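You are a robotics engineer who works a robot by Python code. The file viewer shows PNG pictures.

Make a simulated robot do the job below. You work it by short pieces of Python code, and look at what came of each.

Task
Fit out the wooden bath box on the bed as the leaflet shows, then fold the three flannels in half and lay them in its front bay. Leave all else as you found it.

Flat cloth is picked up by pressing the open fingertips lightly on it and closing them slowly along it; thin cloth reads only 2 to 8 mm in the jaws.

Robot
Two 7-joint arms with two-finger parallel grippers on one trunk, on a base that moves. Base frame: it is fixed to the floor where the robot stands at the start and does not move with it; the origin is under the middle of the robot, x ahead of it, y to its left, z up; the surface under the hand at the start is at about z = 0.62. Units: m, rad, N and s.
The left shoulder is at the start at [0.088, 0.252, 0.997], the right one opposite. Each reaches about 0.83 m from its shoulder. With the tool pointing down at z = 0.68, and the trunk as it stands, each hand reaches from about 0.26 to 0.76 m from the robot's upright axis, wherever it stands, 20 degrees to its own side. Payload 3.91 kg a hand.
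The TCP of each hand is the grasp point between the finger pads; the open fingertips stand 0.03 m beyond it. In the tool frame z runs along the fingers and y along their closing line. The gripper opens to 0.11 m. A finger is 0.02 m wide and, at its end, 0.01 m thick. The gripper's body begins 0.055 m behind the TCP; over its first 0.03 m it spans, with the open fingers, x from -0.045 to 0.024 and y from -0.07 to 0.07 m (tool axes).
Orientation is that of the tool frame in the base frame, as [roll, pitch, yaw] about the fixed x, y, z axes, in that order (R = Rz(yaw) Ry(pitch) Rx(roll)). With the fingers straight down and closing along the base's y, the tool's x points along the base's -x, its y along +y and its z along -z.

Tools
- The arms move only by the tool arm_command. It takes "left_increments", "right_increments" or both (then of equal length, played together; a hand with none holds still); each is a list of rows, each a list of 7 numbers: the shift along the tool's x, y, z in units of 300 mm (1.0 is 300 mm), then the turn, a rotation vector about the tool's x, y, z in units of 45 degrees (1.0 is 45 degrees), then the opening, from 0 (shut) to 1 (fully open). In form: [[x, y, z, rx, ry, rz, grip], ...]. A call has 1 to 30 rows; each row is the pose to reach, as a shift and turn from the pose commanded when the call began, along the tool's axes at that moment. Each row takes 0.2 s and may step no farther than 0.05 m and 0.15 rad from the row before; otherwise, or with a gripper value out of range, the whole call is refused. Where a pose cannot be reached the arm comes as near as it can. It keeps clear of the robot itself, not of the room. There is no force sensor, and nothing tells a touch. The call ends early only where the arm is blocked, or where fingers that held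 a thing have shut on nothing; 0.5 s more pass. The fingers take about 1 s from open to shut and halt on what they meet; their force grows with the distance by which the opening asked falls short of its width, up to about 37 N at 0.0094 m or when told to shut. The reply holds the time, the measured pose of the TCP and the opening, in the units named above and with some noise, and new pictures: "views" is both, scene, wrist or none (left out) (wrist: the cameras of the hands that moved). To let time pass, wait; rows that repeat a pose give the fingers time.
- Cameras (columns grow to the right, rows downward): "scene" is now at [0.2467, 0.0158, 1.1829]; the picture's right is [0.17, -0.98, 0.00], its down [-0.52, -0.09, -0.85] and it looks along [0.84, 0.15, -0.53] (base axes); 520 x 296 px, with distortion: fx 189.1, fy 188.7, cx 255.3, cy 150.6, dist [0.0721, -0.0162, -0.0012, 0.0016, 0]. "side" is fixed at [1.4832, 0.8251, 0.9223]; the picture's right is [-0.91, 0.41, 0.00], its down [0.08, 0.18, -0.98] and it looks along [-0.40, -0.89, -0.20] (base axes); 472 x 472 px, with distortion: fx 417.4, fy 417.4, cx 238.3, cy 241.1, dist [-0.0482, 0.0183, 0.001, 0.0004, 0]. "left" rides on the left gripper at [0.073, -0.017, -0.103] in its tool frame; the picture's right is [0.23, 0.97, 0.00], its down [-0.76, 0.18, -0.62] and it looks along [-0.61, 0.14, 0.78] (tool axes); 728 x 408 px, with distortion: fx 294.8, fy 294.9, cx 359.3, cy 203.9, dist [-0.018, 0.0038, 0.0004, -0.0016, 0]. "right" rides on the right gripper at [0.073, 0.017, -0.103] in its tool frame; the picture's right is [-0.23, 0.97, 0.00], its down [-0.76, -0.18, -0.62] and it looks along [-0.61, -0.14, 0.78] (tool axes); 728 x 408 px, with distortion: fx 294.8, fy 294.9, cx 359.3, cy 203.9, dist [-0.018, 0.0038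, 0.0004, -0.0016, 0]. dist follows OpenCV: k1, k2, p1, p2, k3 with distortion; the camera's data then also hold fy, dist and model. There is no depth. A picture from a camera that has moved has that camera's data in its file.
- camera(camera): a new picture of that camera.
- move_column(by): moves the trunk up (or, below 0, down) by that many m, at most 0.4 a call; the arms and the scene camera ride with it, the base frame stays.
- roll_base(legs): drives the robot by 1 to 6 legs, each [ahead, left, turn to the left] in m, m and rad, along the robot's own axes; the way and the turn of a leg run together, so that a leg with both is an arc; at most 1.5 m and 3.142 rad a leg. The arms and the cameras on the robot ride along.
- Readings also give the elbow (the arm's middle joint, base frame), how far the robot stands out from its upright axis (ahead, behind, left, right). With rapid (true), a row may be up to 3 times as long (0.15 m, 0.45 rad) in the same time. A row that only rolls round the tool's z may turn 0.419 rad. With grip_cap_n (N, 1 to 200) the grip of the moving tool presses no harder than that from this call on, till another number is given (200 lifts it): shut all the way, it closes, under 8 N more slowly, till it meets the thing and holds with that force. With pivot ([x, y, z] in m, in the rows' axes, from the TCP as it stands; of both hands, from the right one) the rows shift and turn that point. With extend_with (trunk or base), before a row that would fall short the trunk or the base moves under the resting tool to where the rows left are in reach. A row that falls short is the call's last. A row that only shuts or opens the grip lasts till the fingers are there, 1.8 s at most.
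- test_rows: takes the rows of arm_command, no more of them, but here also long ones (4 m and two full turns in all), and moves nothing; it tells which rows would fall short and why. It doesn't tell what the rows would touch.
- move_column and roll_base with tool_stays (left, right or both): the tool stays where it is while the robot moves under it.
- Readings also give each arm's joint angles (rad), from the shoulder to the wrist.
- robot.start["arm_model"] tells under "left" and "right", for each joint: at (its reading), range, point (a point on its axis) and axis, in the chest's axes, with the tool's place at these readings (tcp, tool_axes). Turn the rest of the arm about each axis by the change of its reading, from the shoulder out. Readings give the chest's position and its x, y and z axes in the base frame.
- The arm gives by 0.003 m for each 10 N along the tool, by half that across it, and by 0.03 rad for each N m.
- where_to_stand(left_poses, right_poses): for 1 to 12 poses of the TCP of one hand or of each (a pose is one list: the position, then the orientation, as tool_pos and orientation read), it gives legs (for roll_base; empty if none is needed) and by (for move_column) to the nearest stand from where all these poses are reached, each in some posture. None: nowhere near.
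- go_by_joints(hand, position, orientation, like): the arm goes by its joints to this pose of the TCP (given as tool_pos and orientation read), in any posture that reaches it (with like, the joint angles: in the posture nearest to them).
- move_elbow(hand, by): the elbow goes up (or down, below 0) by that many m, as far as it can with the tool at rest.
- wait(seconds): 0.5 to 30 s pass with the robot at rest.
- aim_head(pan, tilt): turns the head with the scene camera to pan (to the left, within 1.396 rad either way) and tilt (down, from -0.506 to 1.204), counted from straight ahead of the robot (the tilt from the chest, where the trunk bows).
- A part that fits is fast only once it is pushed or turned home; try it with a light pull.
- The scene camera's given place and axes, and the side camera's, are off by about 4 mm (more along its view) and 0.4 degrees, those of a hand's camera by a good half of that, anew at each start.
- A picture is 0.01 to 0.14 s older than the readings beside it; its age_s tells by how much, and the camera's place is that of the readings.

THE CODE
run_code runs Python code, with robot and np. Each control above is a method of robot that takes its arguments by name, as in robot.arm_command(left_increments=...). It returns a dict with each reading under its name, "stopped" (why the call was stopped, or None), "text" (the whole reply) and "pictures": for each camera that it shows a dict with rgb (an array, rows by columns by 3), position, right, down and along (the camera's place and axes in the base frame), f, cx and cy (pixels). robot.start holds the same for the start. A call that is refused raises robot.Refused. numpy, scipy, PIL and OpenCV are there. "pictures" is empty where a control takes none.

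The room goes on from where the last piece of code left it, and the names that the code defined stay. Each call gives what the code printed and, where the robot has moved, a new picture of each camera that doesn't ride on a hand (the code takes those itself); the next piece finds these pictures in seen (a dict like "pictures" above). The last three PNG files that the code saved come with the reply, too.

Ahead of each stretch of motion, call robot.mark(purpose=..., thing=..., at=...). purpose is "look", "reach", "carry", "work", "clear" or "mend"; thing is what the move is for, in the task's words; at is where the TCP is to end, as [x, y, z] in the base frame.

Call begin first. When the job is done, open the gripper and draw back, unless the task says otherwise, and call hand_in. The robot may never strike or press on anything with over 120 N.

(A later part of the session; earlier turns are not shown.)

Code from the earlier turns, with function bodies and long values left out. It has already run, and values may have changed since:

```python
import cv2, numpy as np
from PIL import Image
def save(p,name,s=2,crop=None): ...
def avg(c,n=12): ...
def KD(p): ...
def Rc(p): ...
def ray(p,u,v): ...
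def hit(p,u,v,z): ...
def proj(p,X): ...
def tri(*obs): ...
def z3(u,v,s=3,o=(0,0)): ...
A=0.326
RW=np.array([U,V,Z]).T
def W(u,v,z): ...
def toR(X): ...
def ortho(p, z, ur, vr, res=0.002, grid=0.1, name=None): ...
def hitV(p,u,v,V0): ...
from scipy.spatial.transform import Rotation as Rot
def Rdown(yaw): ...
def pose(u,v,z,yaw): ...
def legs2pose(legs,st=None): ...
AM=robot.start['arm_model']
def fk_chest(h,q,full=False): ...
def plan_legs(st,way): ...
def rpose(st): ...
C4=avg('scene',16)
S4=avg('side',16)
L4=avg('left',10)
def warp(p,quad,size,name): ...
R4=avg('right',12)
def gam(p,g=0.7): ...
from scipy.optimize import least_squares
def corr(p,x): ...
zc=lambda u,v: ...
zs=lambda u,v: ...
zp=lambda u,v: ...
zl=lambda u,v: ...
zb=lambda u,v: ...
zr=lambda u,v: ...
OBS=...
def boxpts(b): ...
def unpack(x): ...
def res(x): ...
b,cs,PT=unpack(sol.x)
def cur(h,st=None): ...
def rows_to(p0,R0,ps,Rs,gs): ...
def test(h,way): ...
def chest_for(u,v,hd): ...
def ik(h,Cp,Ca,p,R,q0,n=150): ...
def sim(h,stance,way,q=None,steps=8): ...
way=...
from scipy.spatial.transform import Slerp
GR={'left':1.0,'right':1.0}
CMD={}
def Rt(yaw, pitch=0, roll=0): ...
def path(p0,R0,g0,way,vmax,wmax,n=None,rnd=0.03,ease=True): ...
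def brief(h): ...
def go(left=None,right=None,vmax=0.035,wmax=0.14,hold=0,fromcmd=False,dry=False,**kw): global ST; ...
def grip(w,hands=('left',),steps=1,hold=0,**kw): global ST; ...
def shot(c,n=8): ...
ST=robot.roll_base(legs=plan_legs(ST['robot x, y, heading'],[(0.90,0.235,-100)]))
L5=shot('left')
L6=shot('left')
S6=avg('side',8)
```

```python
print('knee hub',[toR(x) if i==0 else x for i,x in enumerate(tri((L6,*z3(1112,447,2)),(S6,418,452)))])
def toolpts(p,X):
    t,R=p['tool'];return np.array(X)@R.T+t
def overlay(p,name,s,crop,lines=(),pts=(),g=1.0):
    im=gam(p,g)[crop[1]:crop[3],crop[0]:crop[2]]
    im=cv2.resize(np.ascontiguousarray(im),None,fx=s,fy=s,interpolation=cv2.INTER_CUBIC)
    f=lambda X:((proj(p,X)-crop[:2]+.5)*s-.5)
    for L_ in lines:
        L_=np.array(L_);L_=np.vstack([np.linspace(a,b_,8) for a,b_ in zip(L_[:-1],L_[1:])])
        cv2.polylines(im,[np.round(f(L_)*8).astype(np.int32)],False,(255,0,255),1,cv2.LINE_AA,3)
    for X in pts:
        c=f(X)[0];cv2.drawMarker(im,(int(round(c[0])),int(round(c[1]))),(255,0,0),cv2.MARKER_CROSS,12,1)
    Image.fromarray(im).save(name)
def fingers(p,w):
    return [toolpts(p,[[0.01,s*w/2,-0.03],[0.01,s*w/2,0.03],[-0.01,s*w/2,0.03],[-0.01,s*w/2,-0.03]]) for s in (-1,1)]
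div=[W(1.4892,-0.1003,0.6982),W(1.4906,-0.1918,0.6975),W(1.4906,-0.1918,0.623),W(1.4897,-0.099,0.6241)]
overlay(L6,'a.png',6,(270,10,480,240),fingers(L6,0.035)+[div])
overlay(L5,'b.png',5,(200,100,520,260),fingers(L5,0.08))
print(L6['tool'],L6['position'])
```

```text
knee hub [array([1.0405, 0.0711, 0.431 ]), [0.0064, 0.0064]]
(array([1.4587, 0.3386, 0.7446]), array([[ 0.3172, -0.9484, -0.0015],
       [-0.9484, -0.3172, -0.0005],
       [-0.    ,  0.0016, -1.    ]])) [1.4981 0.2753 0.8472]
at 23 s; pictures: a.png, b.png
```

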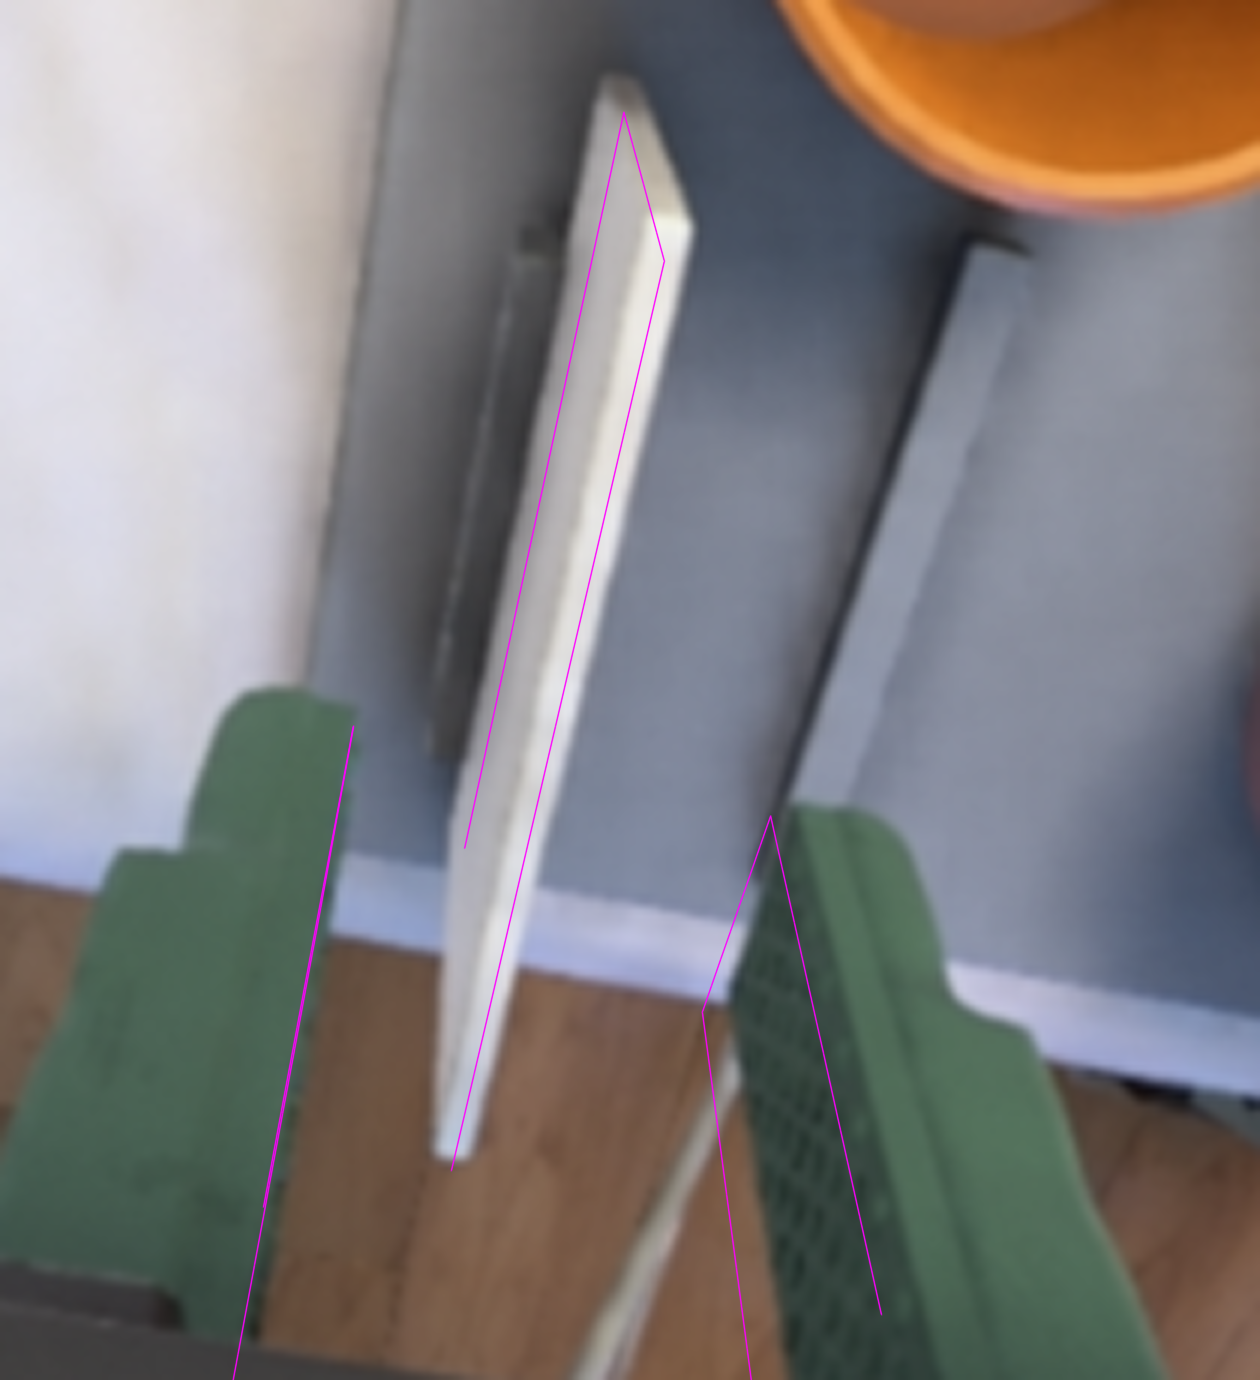

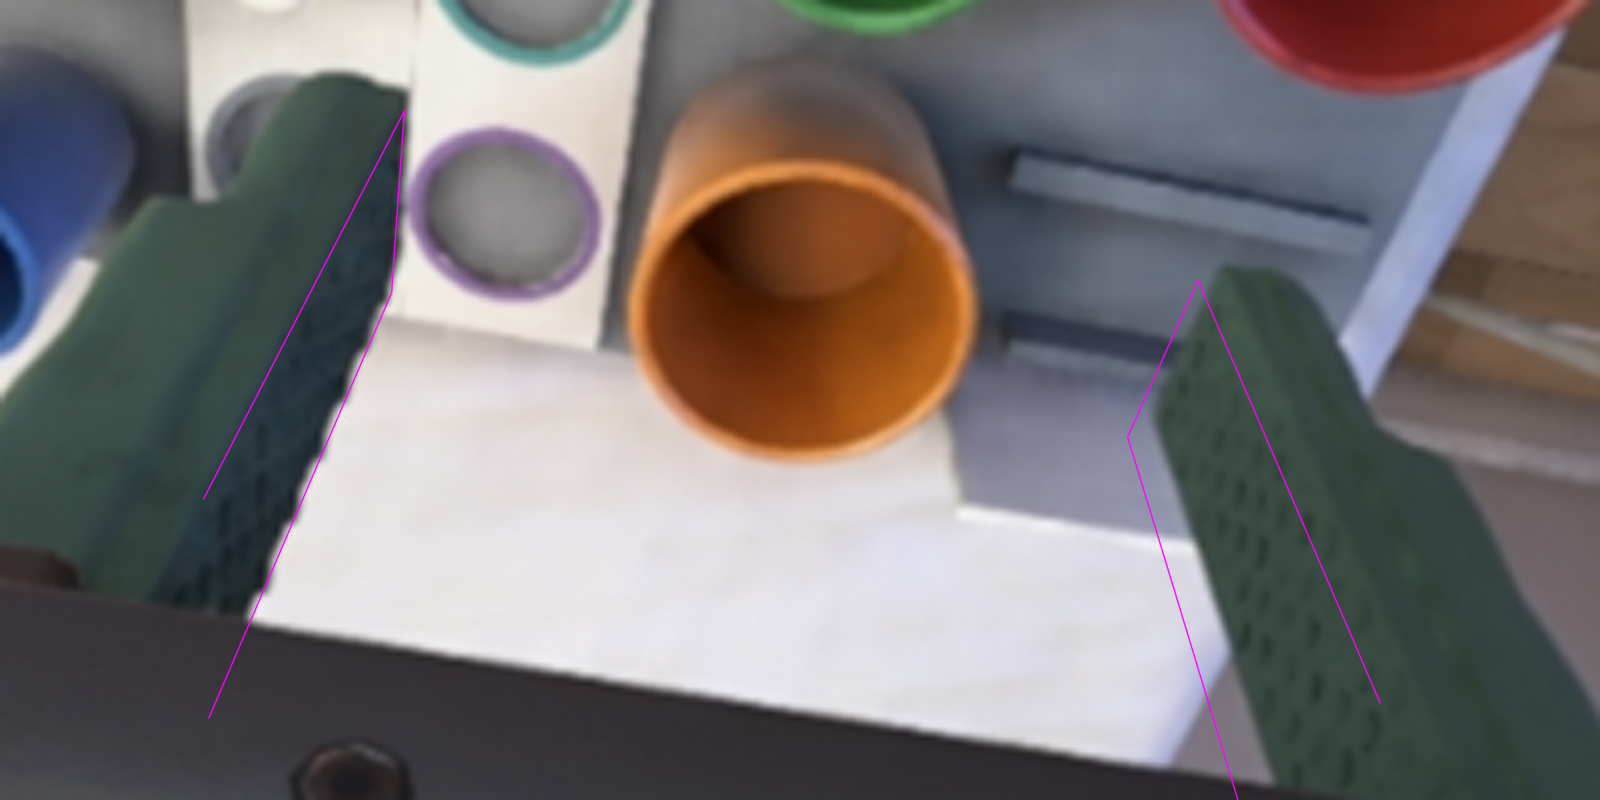

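```python
save(L5,'a.png',5,(80,0,400,200))
save(L5,'b.png',5,(330,0,600,215))
save(L6,'c.png',4,(380,0,728,270))
```

```text
at 23 s; pictures: a.png, b.png, c.png
```

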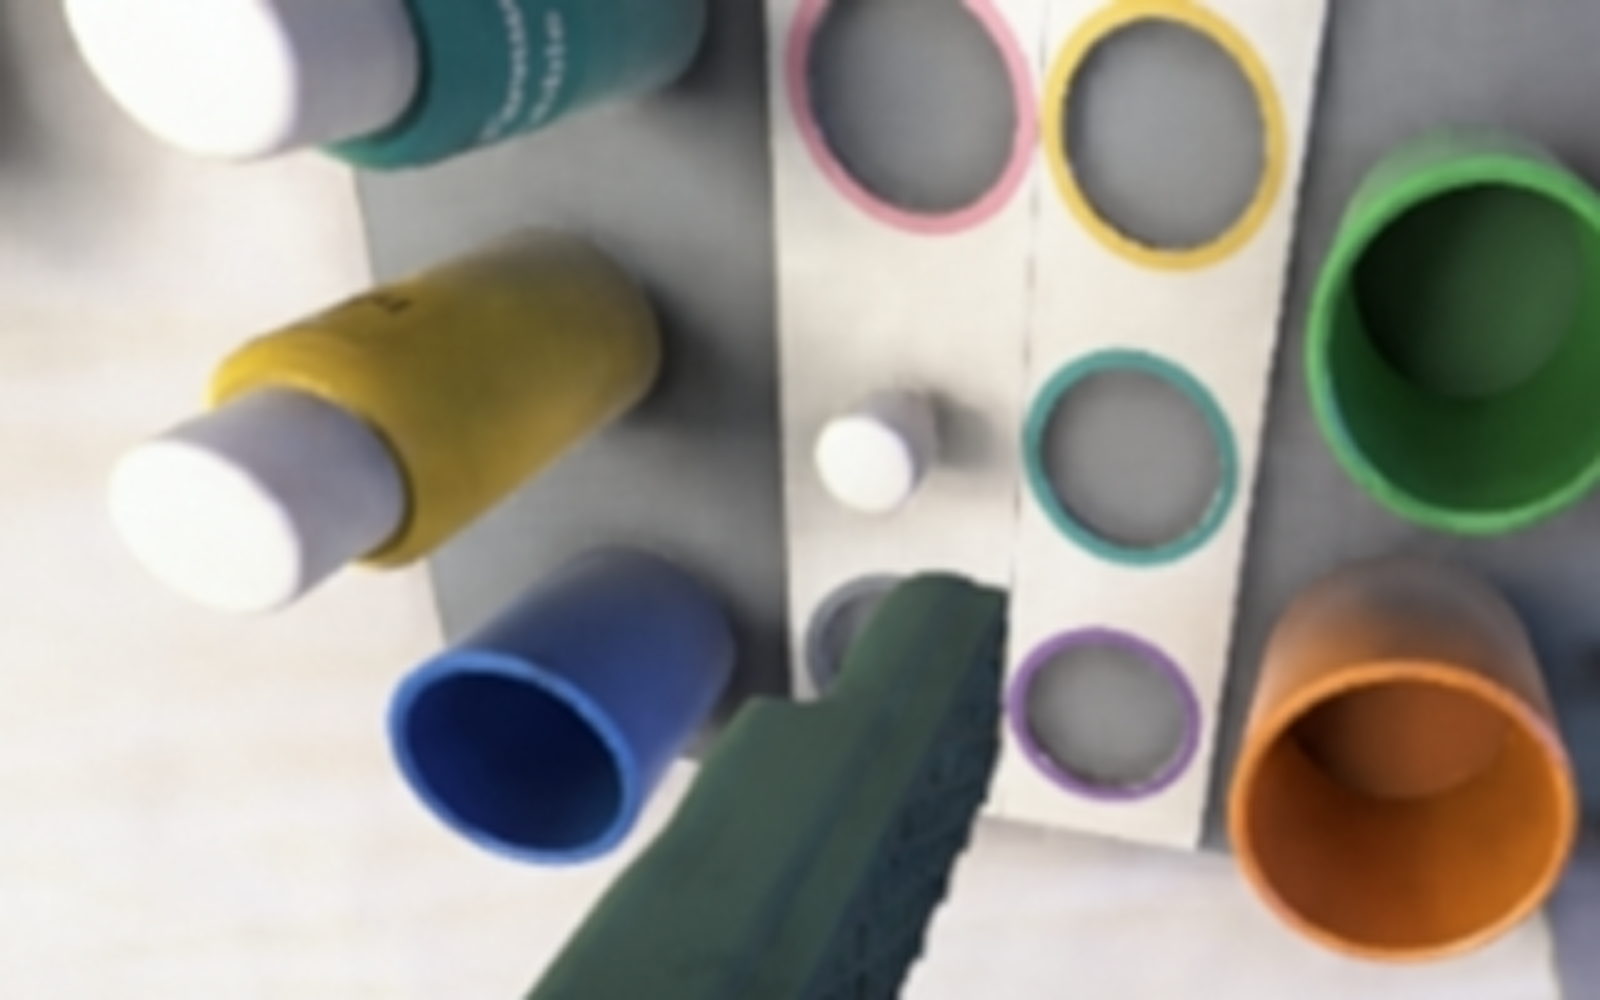

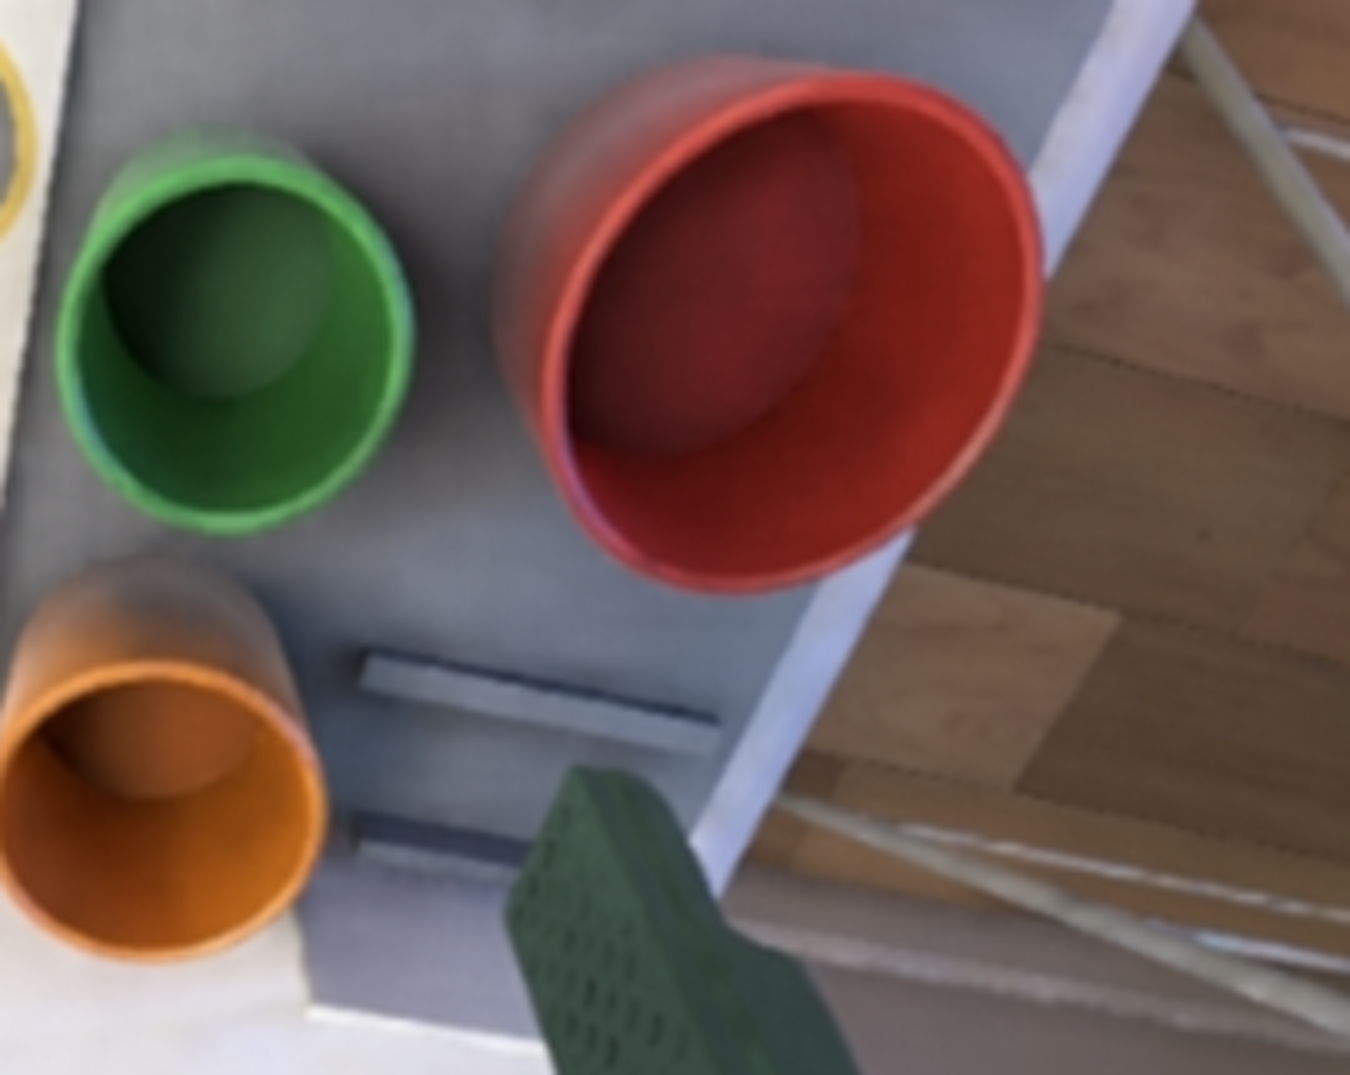

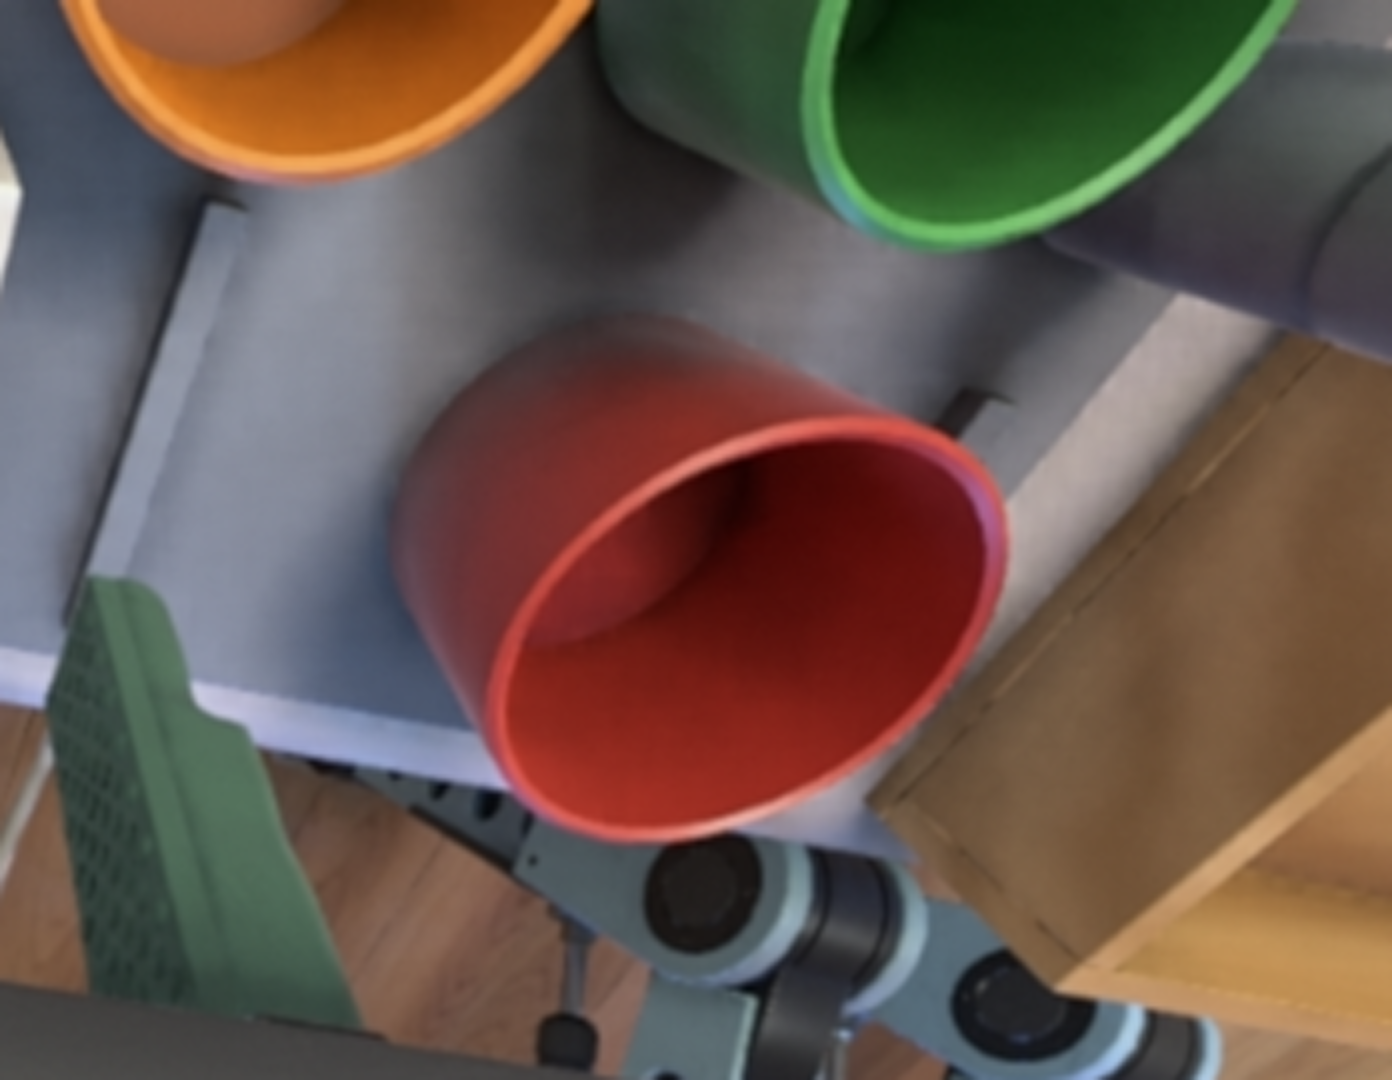

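```python
# nominal mount from readings
t6,R6=L6['tool']; MR=R6.T@Rc(L6); MT=R6.T@(L6['position']-t6); print(MT,MR.T)
za=lambda u,v:z3(u,v,5,(80,0)); zb5=lambda u,v:z3(u,v,5,(330,0)); zc6=lambda u,v:z3(u,v,4,(380,0)); z6=lambda u,v:z3(u,v,6,(270,10)); z5=lambda u,v:z3(u,v,5,(200,100)); z2=lambda u,v:z3(u,v,2)
M_=lambda f,l:[f(*a) for a in l]
CIR={'red':{'L5':M_(zb5,[(557,385),(596,245),(700,140),(850,85),(985,140),(1033,280),(990,425),(850,553),(730,586),(610,535)]),
 'L6':M_(zc6,[(497,715),(545,590),(690,467),(850,428),(965,465),(997,550),(945,683),(790,800),(650,835),(535,805)]),
 'S':M_(zp,[(897,500),(960,540),(1050,549),(1170,520),(1222,472),(1180,437),(1085,425),(960,450)])},
 'green':{'L5':M_(zb5,[(68,345),(110,235),(245,172),(360,225),(403,335),(360,455),(230,522),(110,465)]),'L6':M_(zc6,[(818,95),(835,185),(945,238),(1100,193),(1235,72)]),
 'L':M_(zl,[(603,490),(655,380),(800,299),(880,325),(900,385),(835,500),(690,570),(625,548)]),'S':M_(zp,[(692,417),(720,438),(780,441),(870,421),(906,393),(850,373),(745,383)])},
 'orange':{'L5':M_(za,[(1240,810),(1290,710),(1410,672),(1525,720),(1567,815),(1515,915),(1400,953),(1285,912)]),'L6':M_(zc6,[(75,10),(165,118),(310,166),(450,120),(560,20)]),
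 'L':M_(zl,[(957,565),(1030,435),(1230,338),(1300,350),(1325,405),(1240,560),(1050,648),(985,630)]),'S':M_(zp,[(338,535),(380,563),(560,540),(630,490),(580,460),(430,472)])},
 'blue':{'L5':M_(za,[(398,720),(425,675),(480,661),(585,710),(630,795),(605,842),(550,857),(440,805)]),'L':M_(zl,[(622,1130),(660,1082),(740,1058),(787,1088),(745,1143),(670,1166)]),
 'S':M_(zp,[(68,366),(110,380),(190,366),(238,338),(190,327),(100,345)])},
 'ry':{'L5':M_(za,[(1054,120),(1095,228),(1178,259),(1250,225),(1276,150),(1240,50),(1150,6),(1080,40)]),'L':M_(zl,[(345,600),(385,540),(450,518),(500,560),(470,640),(400,668)])},
 'rt':{'L5':M_(za,[(1033,440),(1060,380),(1125,360),(1200,395),(1228,470),(1200,535),(1142,557),(1062,520)]),'L':M_(zl,[(543,665),(580,600),(707,605),(672,680),(595,709)])},
 'rp':{'L5':M_(za,[(1019,705),(1045,655),(1100,636),(1165,663),(1194,722),(1165,777),(1110,794),(1043,765)]),'L':M_(zl,[(740,705),(780,640),(860,611),(906,645),(865,715),(785,748)])},
 'rk':{'L5':M_(za,[(797,50),(835,175),(930,224),(1000,190),(1026,120),(990,10)])},
 'rg':{'L':M_(zl,[(625,838),(670,778),(740,760),(781,793),(745,855),(670,880)])}}
CAMS={'C':C4,'S':S4,'R':R4,'L':L4,'L5':L5,'L6':L6}
O2={k:dict(v) for k,v in OBS.items()}
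for k in O2:
    for n in ['tBP','ry','rt','rp','rg']:O2[k].pop(n,None)
O2['L5']={'knob':za(865,463),'yellow':za(205,522),'teal':za(180,50),'pPF':za(1199,849),'df':zb5(310,1015)}
O2['L6']={'df':z6(672,216),'dn':z6(455,1158),'dfb':z6(618,77),'FP':zc6(1056,990),'FPb':zc6(868,800)}
FING=[(z6(357,708),-1,1,0.035),(z6(792,803),1,1,0.035),(z6(728,995),1,-1,0.035),(z5(409,93),-1,1,0.08),(z5(1219,268),1,1,0.08),(z5(1153,410),1,-1,0.08),(z2(499,222),-1,1,0.11),(z2(498,290),-1,-1,0.11),(z2(946,320),1,1,0.11),(z2(912,373),1,-1,0.11)]
free=['dn','df','dnb','dfb','tFP','tFM','tBM','purple','yellow','teal','pink','grey','knob','pMF','pMB','pPF','pPB','ribP','ribM']
def mcorr(p,m):
    q=dict(p);R=Rc(p);q['position']=np.array(p['position'])+R@m[:3];q['right'],q['down'],q['along']=(R@Rot.from_rotvec(m[3:]).as_matrix()).T;return q
TC=dict(L6);TC['position']=MT;TC['right'],TC['down'],TC['along']=MR.T
def cres(p,c,uv):
    th=np.linspace(0,2*np.pi,181)
    P_=proj(p,(np.c_[c[0]+c[3]*np.cos(th),c[1]+c[3]*np.sin(th),np.full_like(th,c[2])])@RW.T)
    out=[]
    for a in uv:
        i=np.argmin(((P_[:-1]+P_[1:])/2-a)**2@[1,1]);t=P_[i+1]-P_[i];t/=np.linalg.norm(t);d=np.array(a)-P_[i];out.append(t[0]*d[1]-t[1]*d[0])
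    return np.array(out)
nC=len(CAMS)
def unpack(x):
    b=x[:10];m=x[10:16];fa=x[16:18];o=18
    cs={k:corr(mcorr(CAMS[k],m) if k[0]=='L' else CAMS[k],x[o+6*i:o+6+6*i]) for i,k in enumerate(CAMS)};o+=6*nC
    P_=boxpts(b)
    for n in free:P_[n]=x[o:o+3];o+=3
    Ci={}
    for n in CIR:Ci[n]=x[o:o+4];o+=4
    return b,m,fa,cs,P_,Ci
def res(x):
    b,m,fa,cs,P_,Ci=unpack(x);r=[]
    for k,o in O2.items():
        r+=list(((proj(cs[k],np.array([RW@P_[n] for n in o]))-np.array(list(o.values())))/0.5).ravel())
    for n in CIR:
        for k,uv in CIR[n].items():r+=list(cres(cs[k],Ci[n],uv)/0.7)
    tc=mcorr(TC,m)
    r+=list(((proj(tc,[[sx*fa[0],sy*(w/2+fa[1]),0.03] for uv,sy,sx,w in FING])-np.array([f[0] for f in FING]))/0.7).ravel())
    r+=list(m[:3]/0.002)+list(m[3:]/0.004)+[(fa[0]-0.01)/0.001,fa[1]/0.001]
    for i,k in enumerate(CAMS):
        s=(0.004,0.007) if k in 'CS' else ((0.003,0.005) if k=='R' else (0.0015,0.003))
        r+=list(x[18+6*i:21+6*i]/s[0])+list(x[21+6*i:24+6*i]/s[1])
    zs_=[P_[n][2] for n in ['pMF','pMB','pPF','pPB']]+[Ci[n][2] for n in ['ry','rt','rp','rk','rg']];r+=list((np.array(zs_)-np.mean(zs_))/0.0003)
    pl=['tFP','tFM','tBM'];zm=np.mean([P_[n][2] for n in pl]);r+=[(P_[n][2]-zm)/0.001 for n in pl]
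    r+=[(P_['dfb'][2]-P_['dnb'][2])/0.0005]
    return np.array(r)
PT['dfb']=np.array([1.49,-0.192,0.624])
c0={'red':[1.36,-0.148,0.688,0.037],'green':[1.37,-0.235,0.688,0.026],'orange':[1.46,-0.235,0.688,0.031],'blue':[1.48,-0.405,0.688,0.02],'ry':[1.366,-0.294,0.632,0.02],'rt':[1.424,-0.2935,0.632,0.02],'rp':[1.48,-0.292,0.632,0.02],'rk':[1.368,-0.338,0.632,0.02],'rg':[1.478,-0.336,0.632,0.02]}
x0=np.r_[b,np.zeros(6),0.01,0,np.zeros(6*nC),np.ravel([PT[n] for n in free]),np.ravel([c0[n] for n in CIR])]
sol=least_squares(res,x0,loss='soft_l1',max_nfev=40,x_scale=0.002);b,ML,fa,cs,PT,CI=unpack(sol.x)
print(b,np.sqrt(np.mean(sol.fun**2)),'\nmount',ML,fa)
for i,k in enumerate(CAMS):print(k,sol.x[18+6*i:24+6*i])
for n in PT:print(n,PT[n])
for n in CI:print(n,CI[n])
for k,o in O2.items(): print(k,{n:np.round(proj(cs[k],RW@PT[n])[0]-o[n],1).tolist() for n in o})
print(np.round(proj(mcorr(TC,ML),[[sx*fa[0],sy*(w/2+fa[1]),0.03] for uv,sy,sx,w in FING])-np.array([f[0] for f in FING]),1).tolist())
```

```text
[ 0.0725 -0.0171 -0.1026] [[ 0.2278  0.9737 -0.0016]
 [-0.761   0.177  -0.6242]
 [-0.6075  0.1434  0.7813]]
[ 1.0858 -0.232   0.0023  0.2952  0.2698  0.6812  0.0067 -0.0305  0.6176
  0.624 ] 0.6638863046376391 
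mount [-0.0014  0.0016  0.0011 -0.0002  0.0008  0.0002] [0.009  0.0007]
C [-0.0015  0.0003 -0.0006 -0.009   0.003   0.0014]
S [-0.0028  0.0014 -0.0022 -0.0023 -0.0071  0.0001]
R [-0.0022  0.0003  0.0008 -0.0006 -0.0002 -0.0011]
L [ 0.0023  0.      0.0008  0.0017 -0.0008 -0.0015]
L5 [ 0.0004  0.0006 -0.0004  0.0014  0.0001 -0.0004]
L6 [-0.0008 -0.001  -0.0001  0.0002  0.0009  0.0016]
FP [ 1.2332 -0.0968  0.6812]
FM [ 0.9379 -0.0974  0.6812]
BP [ 1.2338 -0.3666  0.6812]
BM [ 0.9385 -0.3673  0.6812]
FPb [ 1.2332 -0.0968  0.6176]
FMb [ 0.9379 -0.0974  0.6176]
iBM [ 0.9452 -0.3606  0.6812]
iBP [ 1.2271 -0.3599  0.6812]
mMF [ 0.945  -0.2595  0.6812]
mMB [ 0.945  -0.2662  0.6812]
mPF [ 1.2268 -0.2589  0.6812]
mPB [ 1.2268 -0.2655  0.6812]
flM [ 0.9452 -0.3606  0.624 ]
flP [ 1.2271 -0.3599  0.624 ]
dn [ 1.4888 -0.1012  0.699 ]
df [ 1.4906 -0.1936  0.6988]
dnb [ 1.4901 -0.1005  0.6243]
dfb [ 1.4916 -0.1935  0.6243]
tFP [ 1.5131 -0.0924  0.6225]
tFM [ 1.2659 -0.0974  0.6217]
tBM [ 1.2724 -0.4452  0.6221]
purple [ 1.2982 -0.2977  0.7382]
yellow [ 1.423  -0.4059  0.738 ]
teal [ 1.3656 -0.394   0.7392]
pink [ 1.3104 -0.4137  0.6936]
grey [ 1.2968 -0.2309  0.6933]
knob [ 1.4254 -0.3408  0.662 ]
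pMF [ 1.3358 -0.2744  0.6299]
pMB [ 1.3367 -0.3619  0.6299]
pPF [ 1.5127 -0.2703  0.6299]
pPB [ 1.5141 -0.3635  0.6299]
ribP [ 1.0464 -0.3627  0.6723]
ribM [ 1.037  -0.3632  0.6721]
red [ 1.3569 -0.1533  0.6859  0.0372]
green [ 1.3768 -0.239   0.6864  0.0262]
orange [ 1.4623 -0.2323  0.6862  0.0316]
blue [ 1.4866 -0.3972  0.6864  0.0205]
ry [ 1.3672 -0.2978  0.6299  0.0197]
rt [ 1.4252 -0.297   0.6299  0.0196]
rp [ 1.4831 -0.2957  0.6299  0.0195]
rk [ 1.3706 -0.342   0.6299  0.02  ]
rg [ 1.4802 -0.3395  0.6299  0.0199]
C {'FP': [0.0, 0.2], 'BP': [-1.0, -0.7], 'BM': [0.2, -0.1], 'FM': [-0.6, -0.5], 'FMb': [0.1, 0.0], 'dn': [-0.0, 0.5], 'df': [-0.2, -0.7], 'dnb': [-0.0, -0.0], 'tFP': [0.2, 0.6], 'tFM': [-0.1, 0.3], 'tBM': [0.2, -0.3], 'purple': [0.1, 0.1], 'yellow': [0.1, -0.1], 'pink': [0.2, 0.0], 'grey': [0.2, 0.1], 'knob': [0.1, -0.4], 'ribP': [-0.0, 0.3], 'ribM': [-0.0, 0.3]}
S {'FP': [0.4, -0.1], 'BM': [0.3, 0.1], 'FM': [-0.1, 0.2], 'FPb': [0.1, 0.8], 'FMb': [-0.2, -1.0], 'tFM': [-0.1, -0.2], 'df': [-0.1, -0.1], 'dn': [0.4, -0.4], 'dnb': [0.0, 0.0], 'tFP': [-0.1, -0.0], 'yellow': [0.3, 0.2], 'teal': [-0.6, -0.2], 'purple': [-0.4, -0.3], 'pink': [-0.0, -0.0], 'grey': [0.1, 0.0], 'knob': [0.3, -0.1], 'pPF': [-0.1, -0.2], 'pPB': [0.0, 0.0]}
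L {'BM': [0.6, -0.2], 'BP': [-0.7, -0.6], 'iBM': [0.1, 0.5], 'iBP': [-0.4, -0.5], 'mMF': [-0.6, -0.5], 'mMB': [-0.1, 1.2], 'mPF': [0.7, 0.1], 'mPB': [0.5, 0.4], 'flM': [0.2, -0.4], 'flP': [-0.3, 1.4], 'purple': [-0.1, -0.2], 'grey': [0.1, 0.1], 'pink': [0.1, -0.0], 'knob': [-0.2, -0.9], 'pMF': [0.0, 0.0], 'pMB': [0.0, 0.0], 'tBM': [0.1, -0.1]}
R {'mMF': [0.0, -0.9], 'mMB': [-0.1, 0.4], 'ribM': [0.0, 0.1], 'ribP': [0.0, 0.1]}
L5 {'knob': [-0.3, 0.4], 'yellow': [-0.0, 0.1], 'teal': [0.1, -0.1], 'pPF': [0.1, -0.0], 'df': [-0.3, -0.7]}
L6 {'df': [-0.1, 0.2], 'dn': [-0.2, -0.2], 'dfb': [0.0, -0.0], 'FP': [0.3, -0.4], 'FPb': [-0.3, 0.4]}
[[0.1, 0.5], [-0.0, 0.3], [0.0, -1.7], [0.2, -0.4], [0.3, -0.2], [0.2, 0.0], [-0.5, 0.1], [-0.1, 0.6], [-2.1, -0.8], [0.0, 0.5]]
at 23 s; pictures: none, as the robot has not moved
```

```python
def LC(p): return mcorr(p,ML)
p=LC(L6);a=toR(hit(p,*z6(672,216),0.699));c=toR(hit(p,*z6(455,1158),0.699));print(a,c)
m=(a+c)/2;yw=np.degrees(np.arctan2(*(c-a)[[1,0]]));print(m,yw)
go(left=[((m[0],m[1],0.700),yw,0.022)],vmax=0.02)
grip(0.0,grip_cap_n=22)
L7=shot('left');save(L7,'left.png',2)
```

```text
[ 1.4918 -0.1929  0.699 ] [ 1.49   -0.1004  0.699 ]
[ 1.4909 -0.1467  0.699 ] 91.12312475785127
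left t 24.7 pos [ 1.4907 -0.1468  0.6998] yaw 91.0 zax [ 0.0055  0.0051 -1.    ] grip 0.021 q [2.128, 1.951, -1.838, 1.794, -1.625, 1.244, 0.044] elbow [1.47 0.14 0.99] chest 1.004 stopped None
left t 26.1 pos [ 1.4907 -0.1466  0.6999] yaw 91.0 zax [ 0.0066 -0.0019 -1.    ] grip 0.0033 q [2.128, 1.957, -1.838, 1.798, -1.627, 1.237, 0.044] elbow [1.47 0.14 0.99] chest 1.004 stopped None
at 26 s; pictures: scene, side, left.png
```

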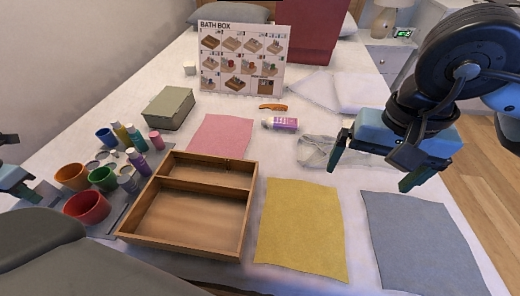

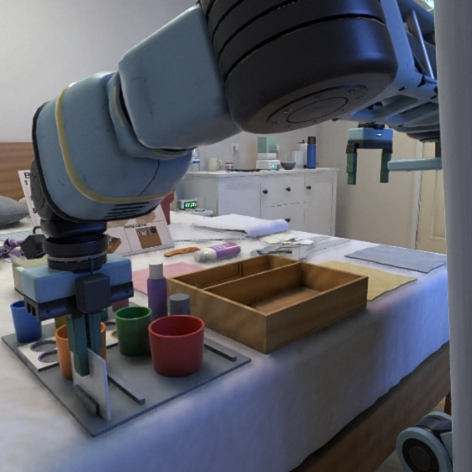

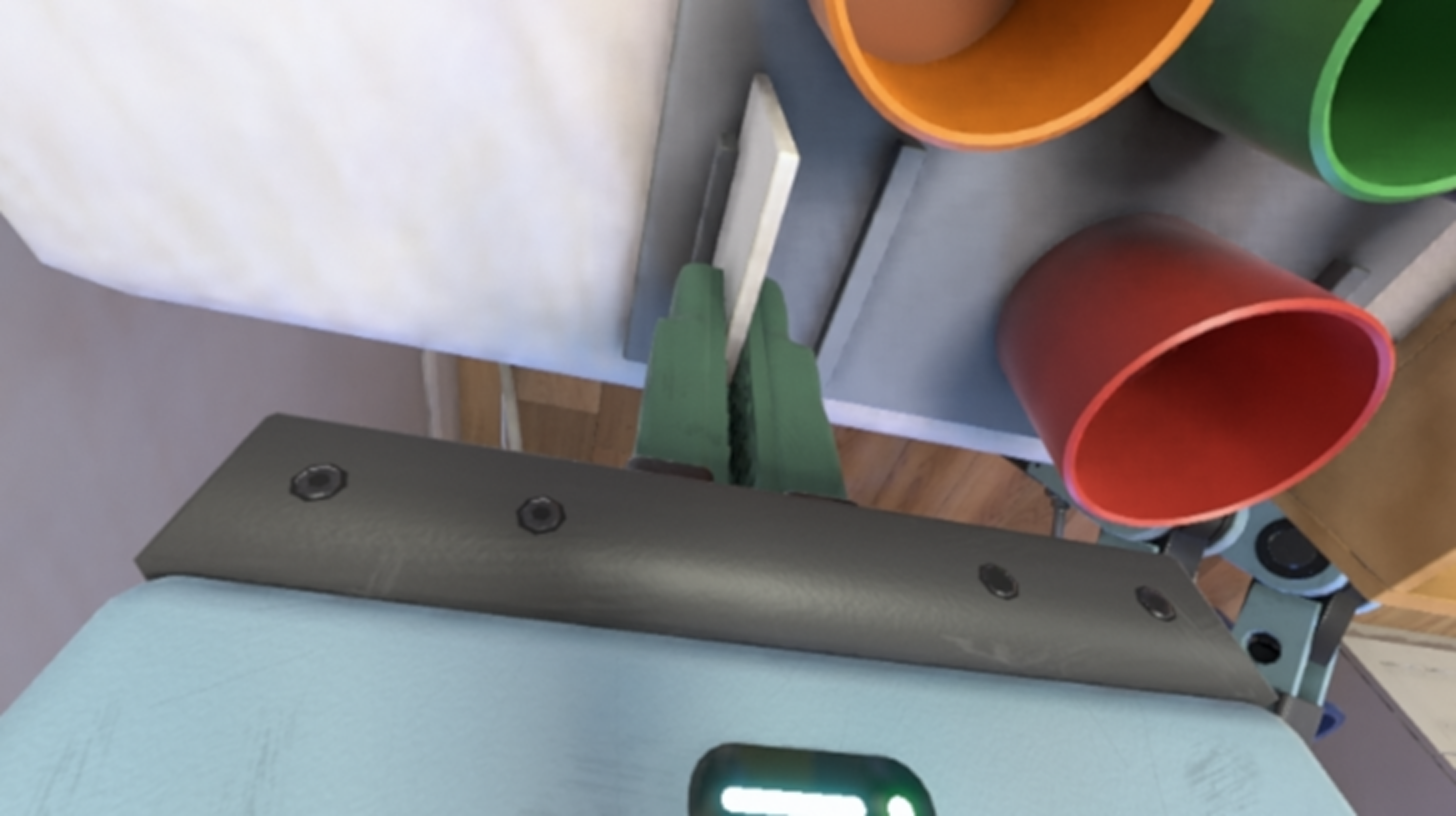

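```python
robot.mark(purpose="carry",thing="divider",at=list(W(1.0417,-0.3132,0.70)))
go(left=[((1.4907,-0.1467,0.74),91,None,0.02),((1.47,-0.15,0.80),91),((1.22,-0.19,0.805),90.5),((1.05,-0.305,0.795),90.1),((1.0417,-0.3132,0.768),90.1,None,0.015)],fromcmd=True,vmax=0.04)
L8=shot('left',10);save(L8,'left.png',2)
S8=avg('side',8);save(S8,'a.png',6,(150,190,380,365))
C8=avg('scene',8);save(C8,'b.png',7,(130,90,300,230))
```

```text
left t 30.3 pos [ 1.0416 -0.3142  0.7667] yaw 90.2 zax [ 0.0046  0.     -1.    ] grip 0.0033 q [2.133, 0.843, -1.583, 1.869, -1.635, 1.527, 1.21] elbow [ 1.32 -0.18  0.97] chest 1.0026 stopped None
at 30 s; pictures: scene, side, left.png, a.png, b.png
```

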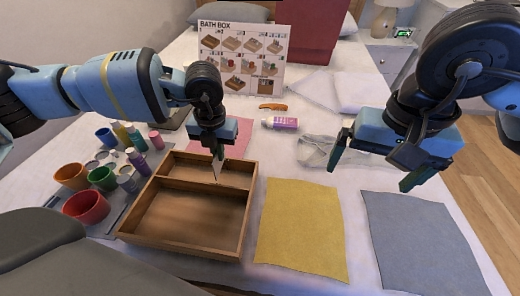

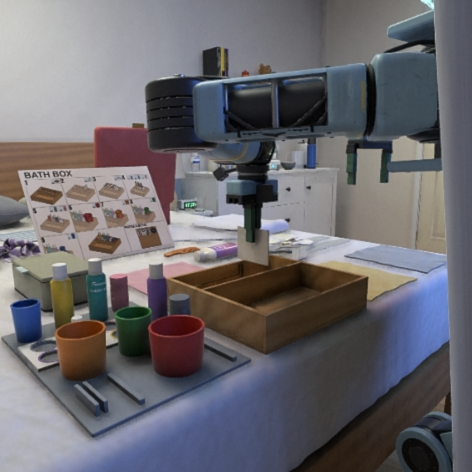

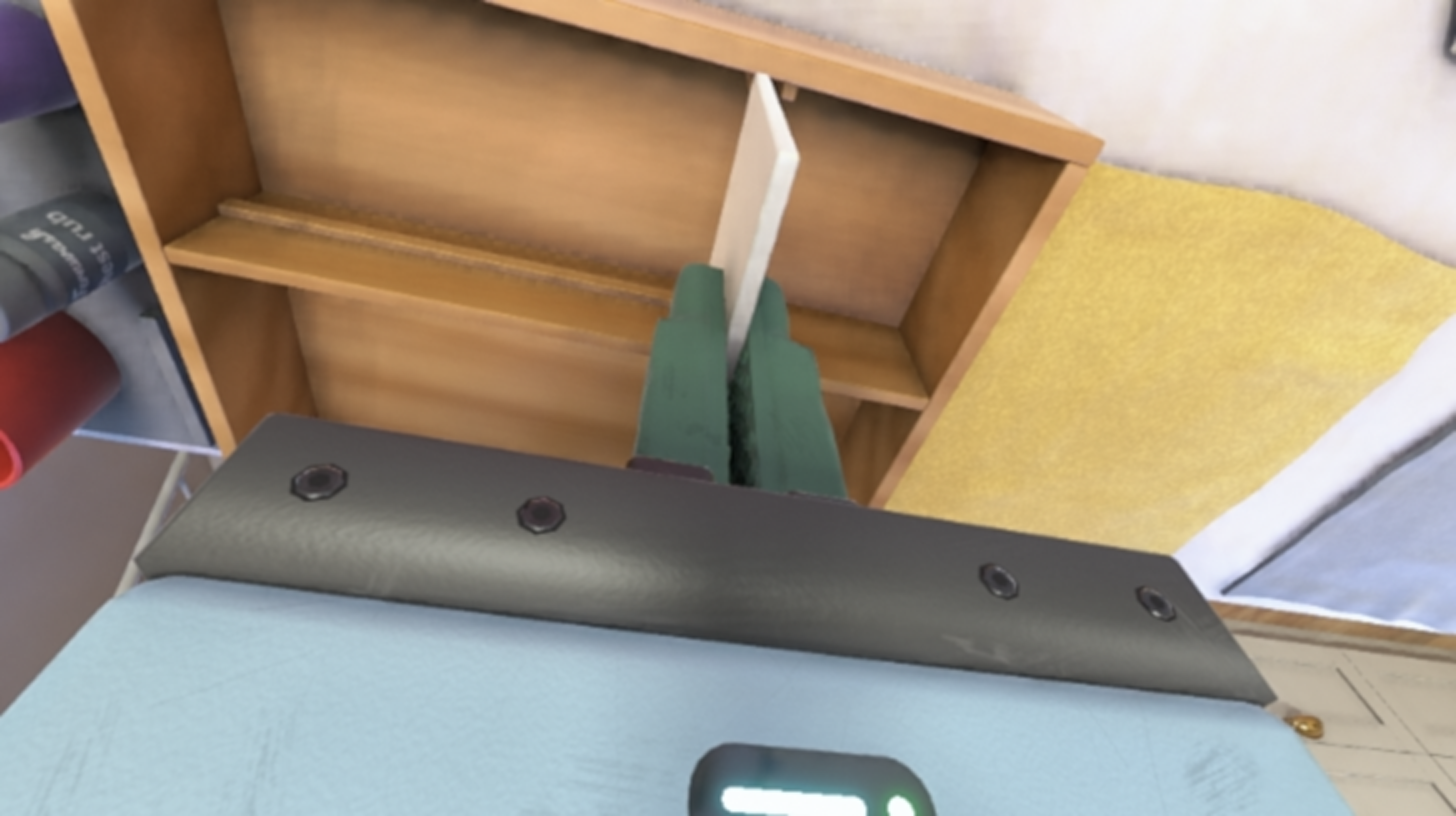

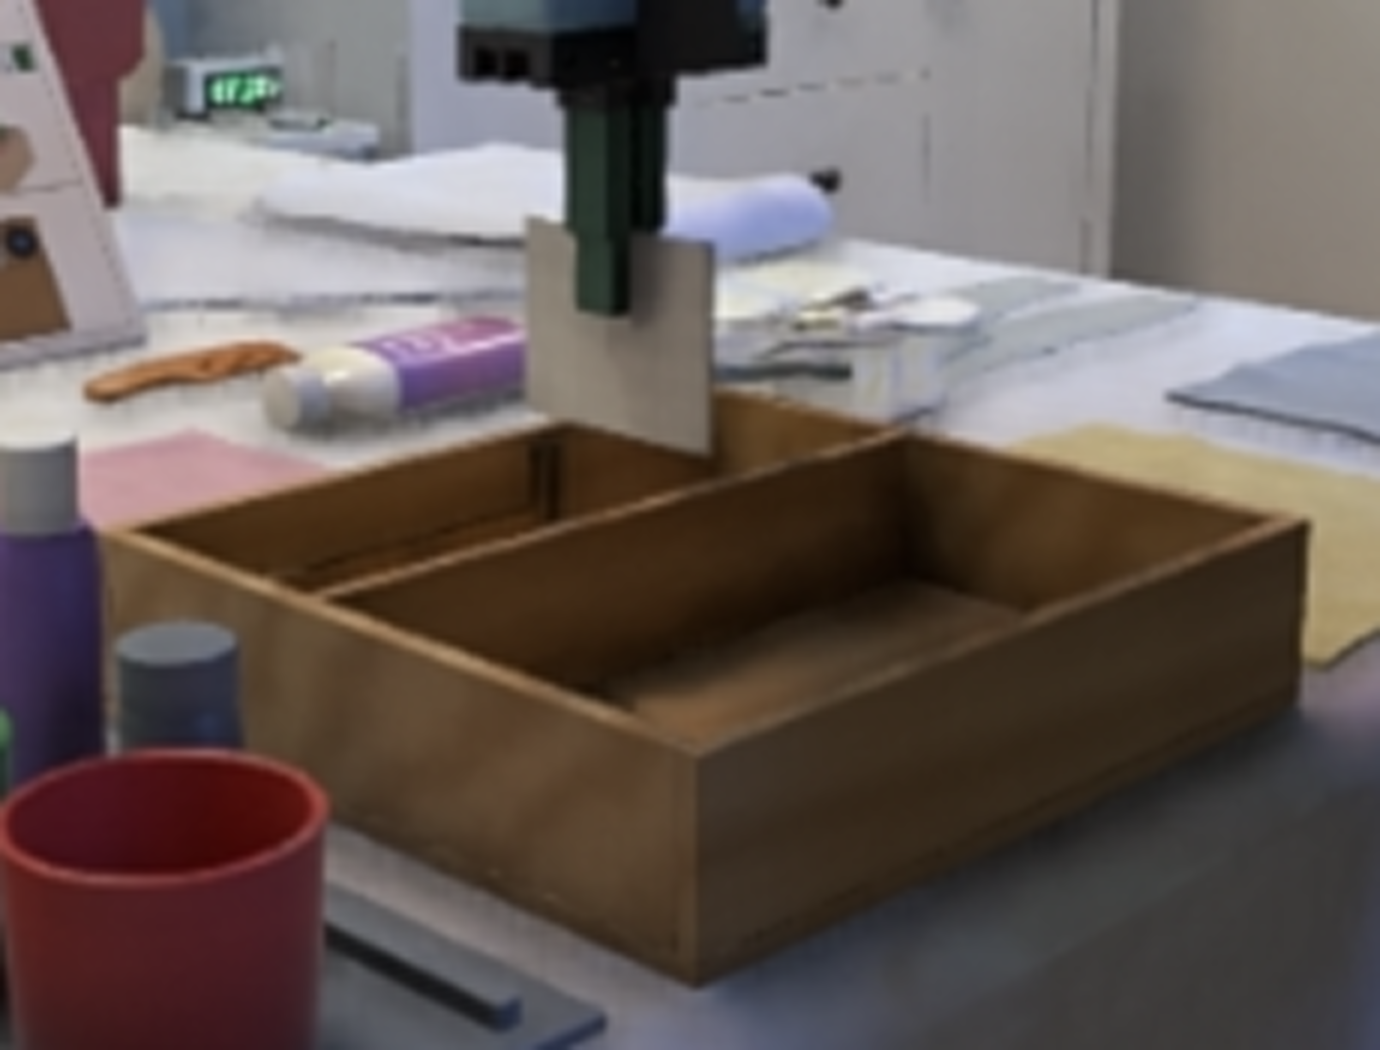

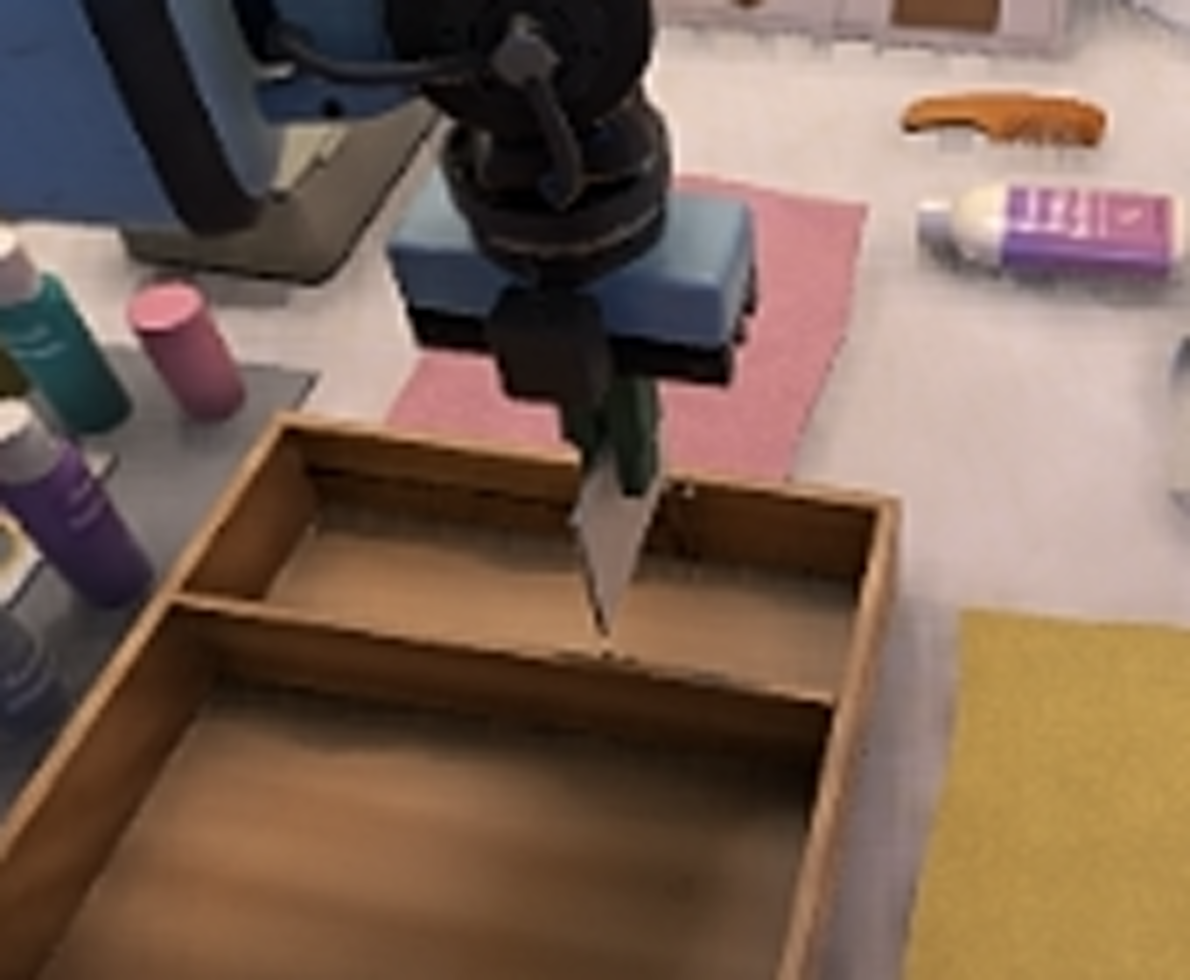

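```python
def boxlines(b):
    u0,v0,yaw,Lu,Lv,zt,t,vm,zb_,zf=b;c,s=np.cos(yaw),np.sin(yaw)
    f=lambda a,bb,z:W(u0+c*a-s*bb,v0+s*a+c*bb,z);hu,hv=Lu/2,Lv/2
    rect=lambda a0,a1,b0,b1,z:[f(a0,b0,z),f(a1,b0,z),f(a1,b1,z),f(a0,b1,z),f(a0,b0,z)]
    return [rect(-hu,hu,-hv,hv,zt),rect(-hu+t,hu-t,-hv+t,vm-t/2,zt),rect(-hu+t,hu-t,vm+t/2,hv-t,zt)]
p=LC(L8)
save(L8,'a.png',14,(345,15,435,95))
overlay(p,'b.png',6,(330,0,570,220),boxlines(b))
overlay(p,'c.png',5,(10,0,330,230),boxlines(b))
```

```text
at 30 s; pictures: a.png, b.png, c.png
```

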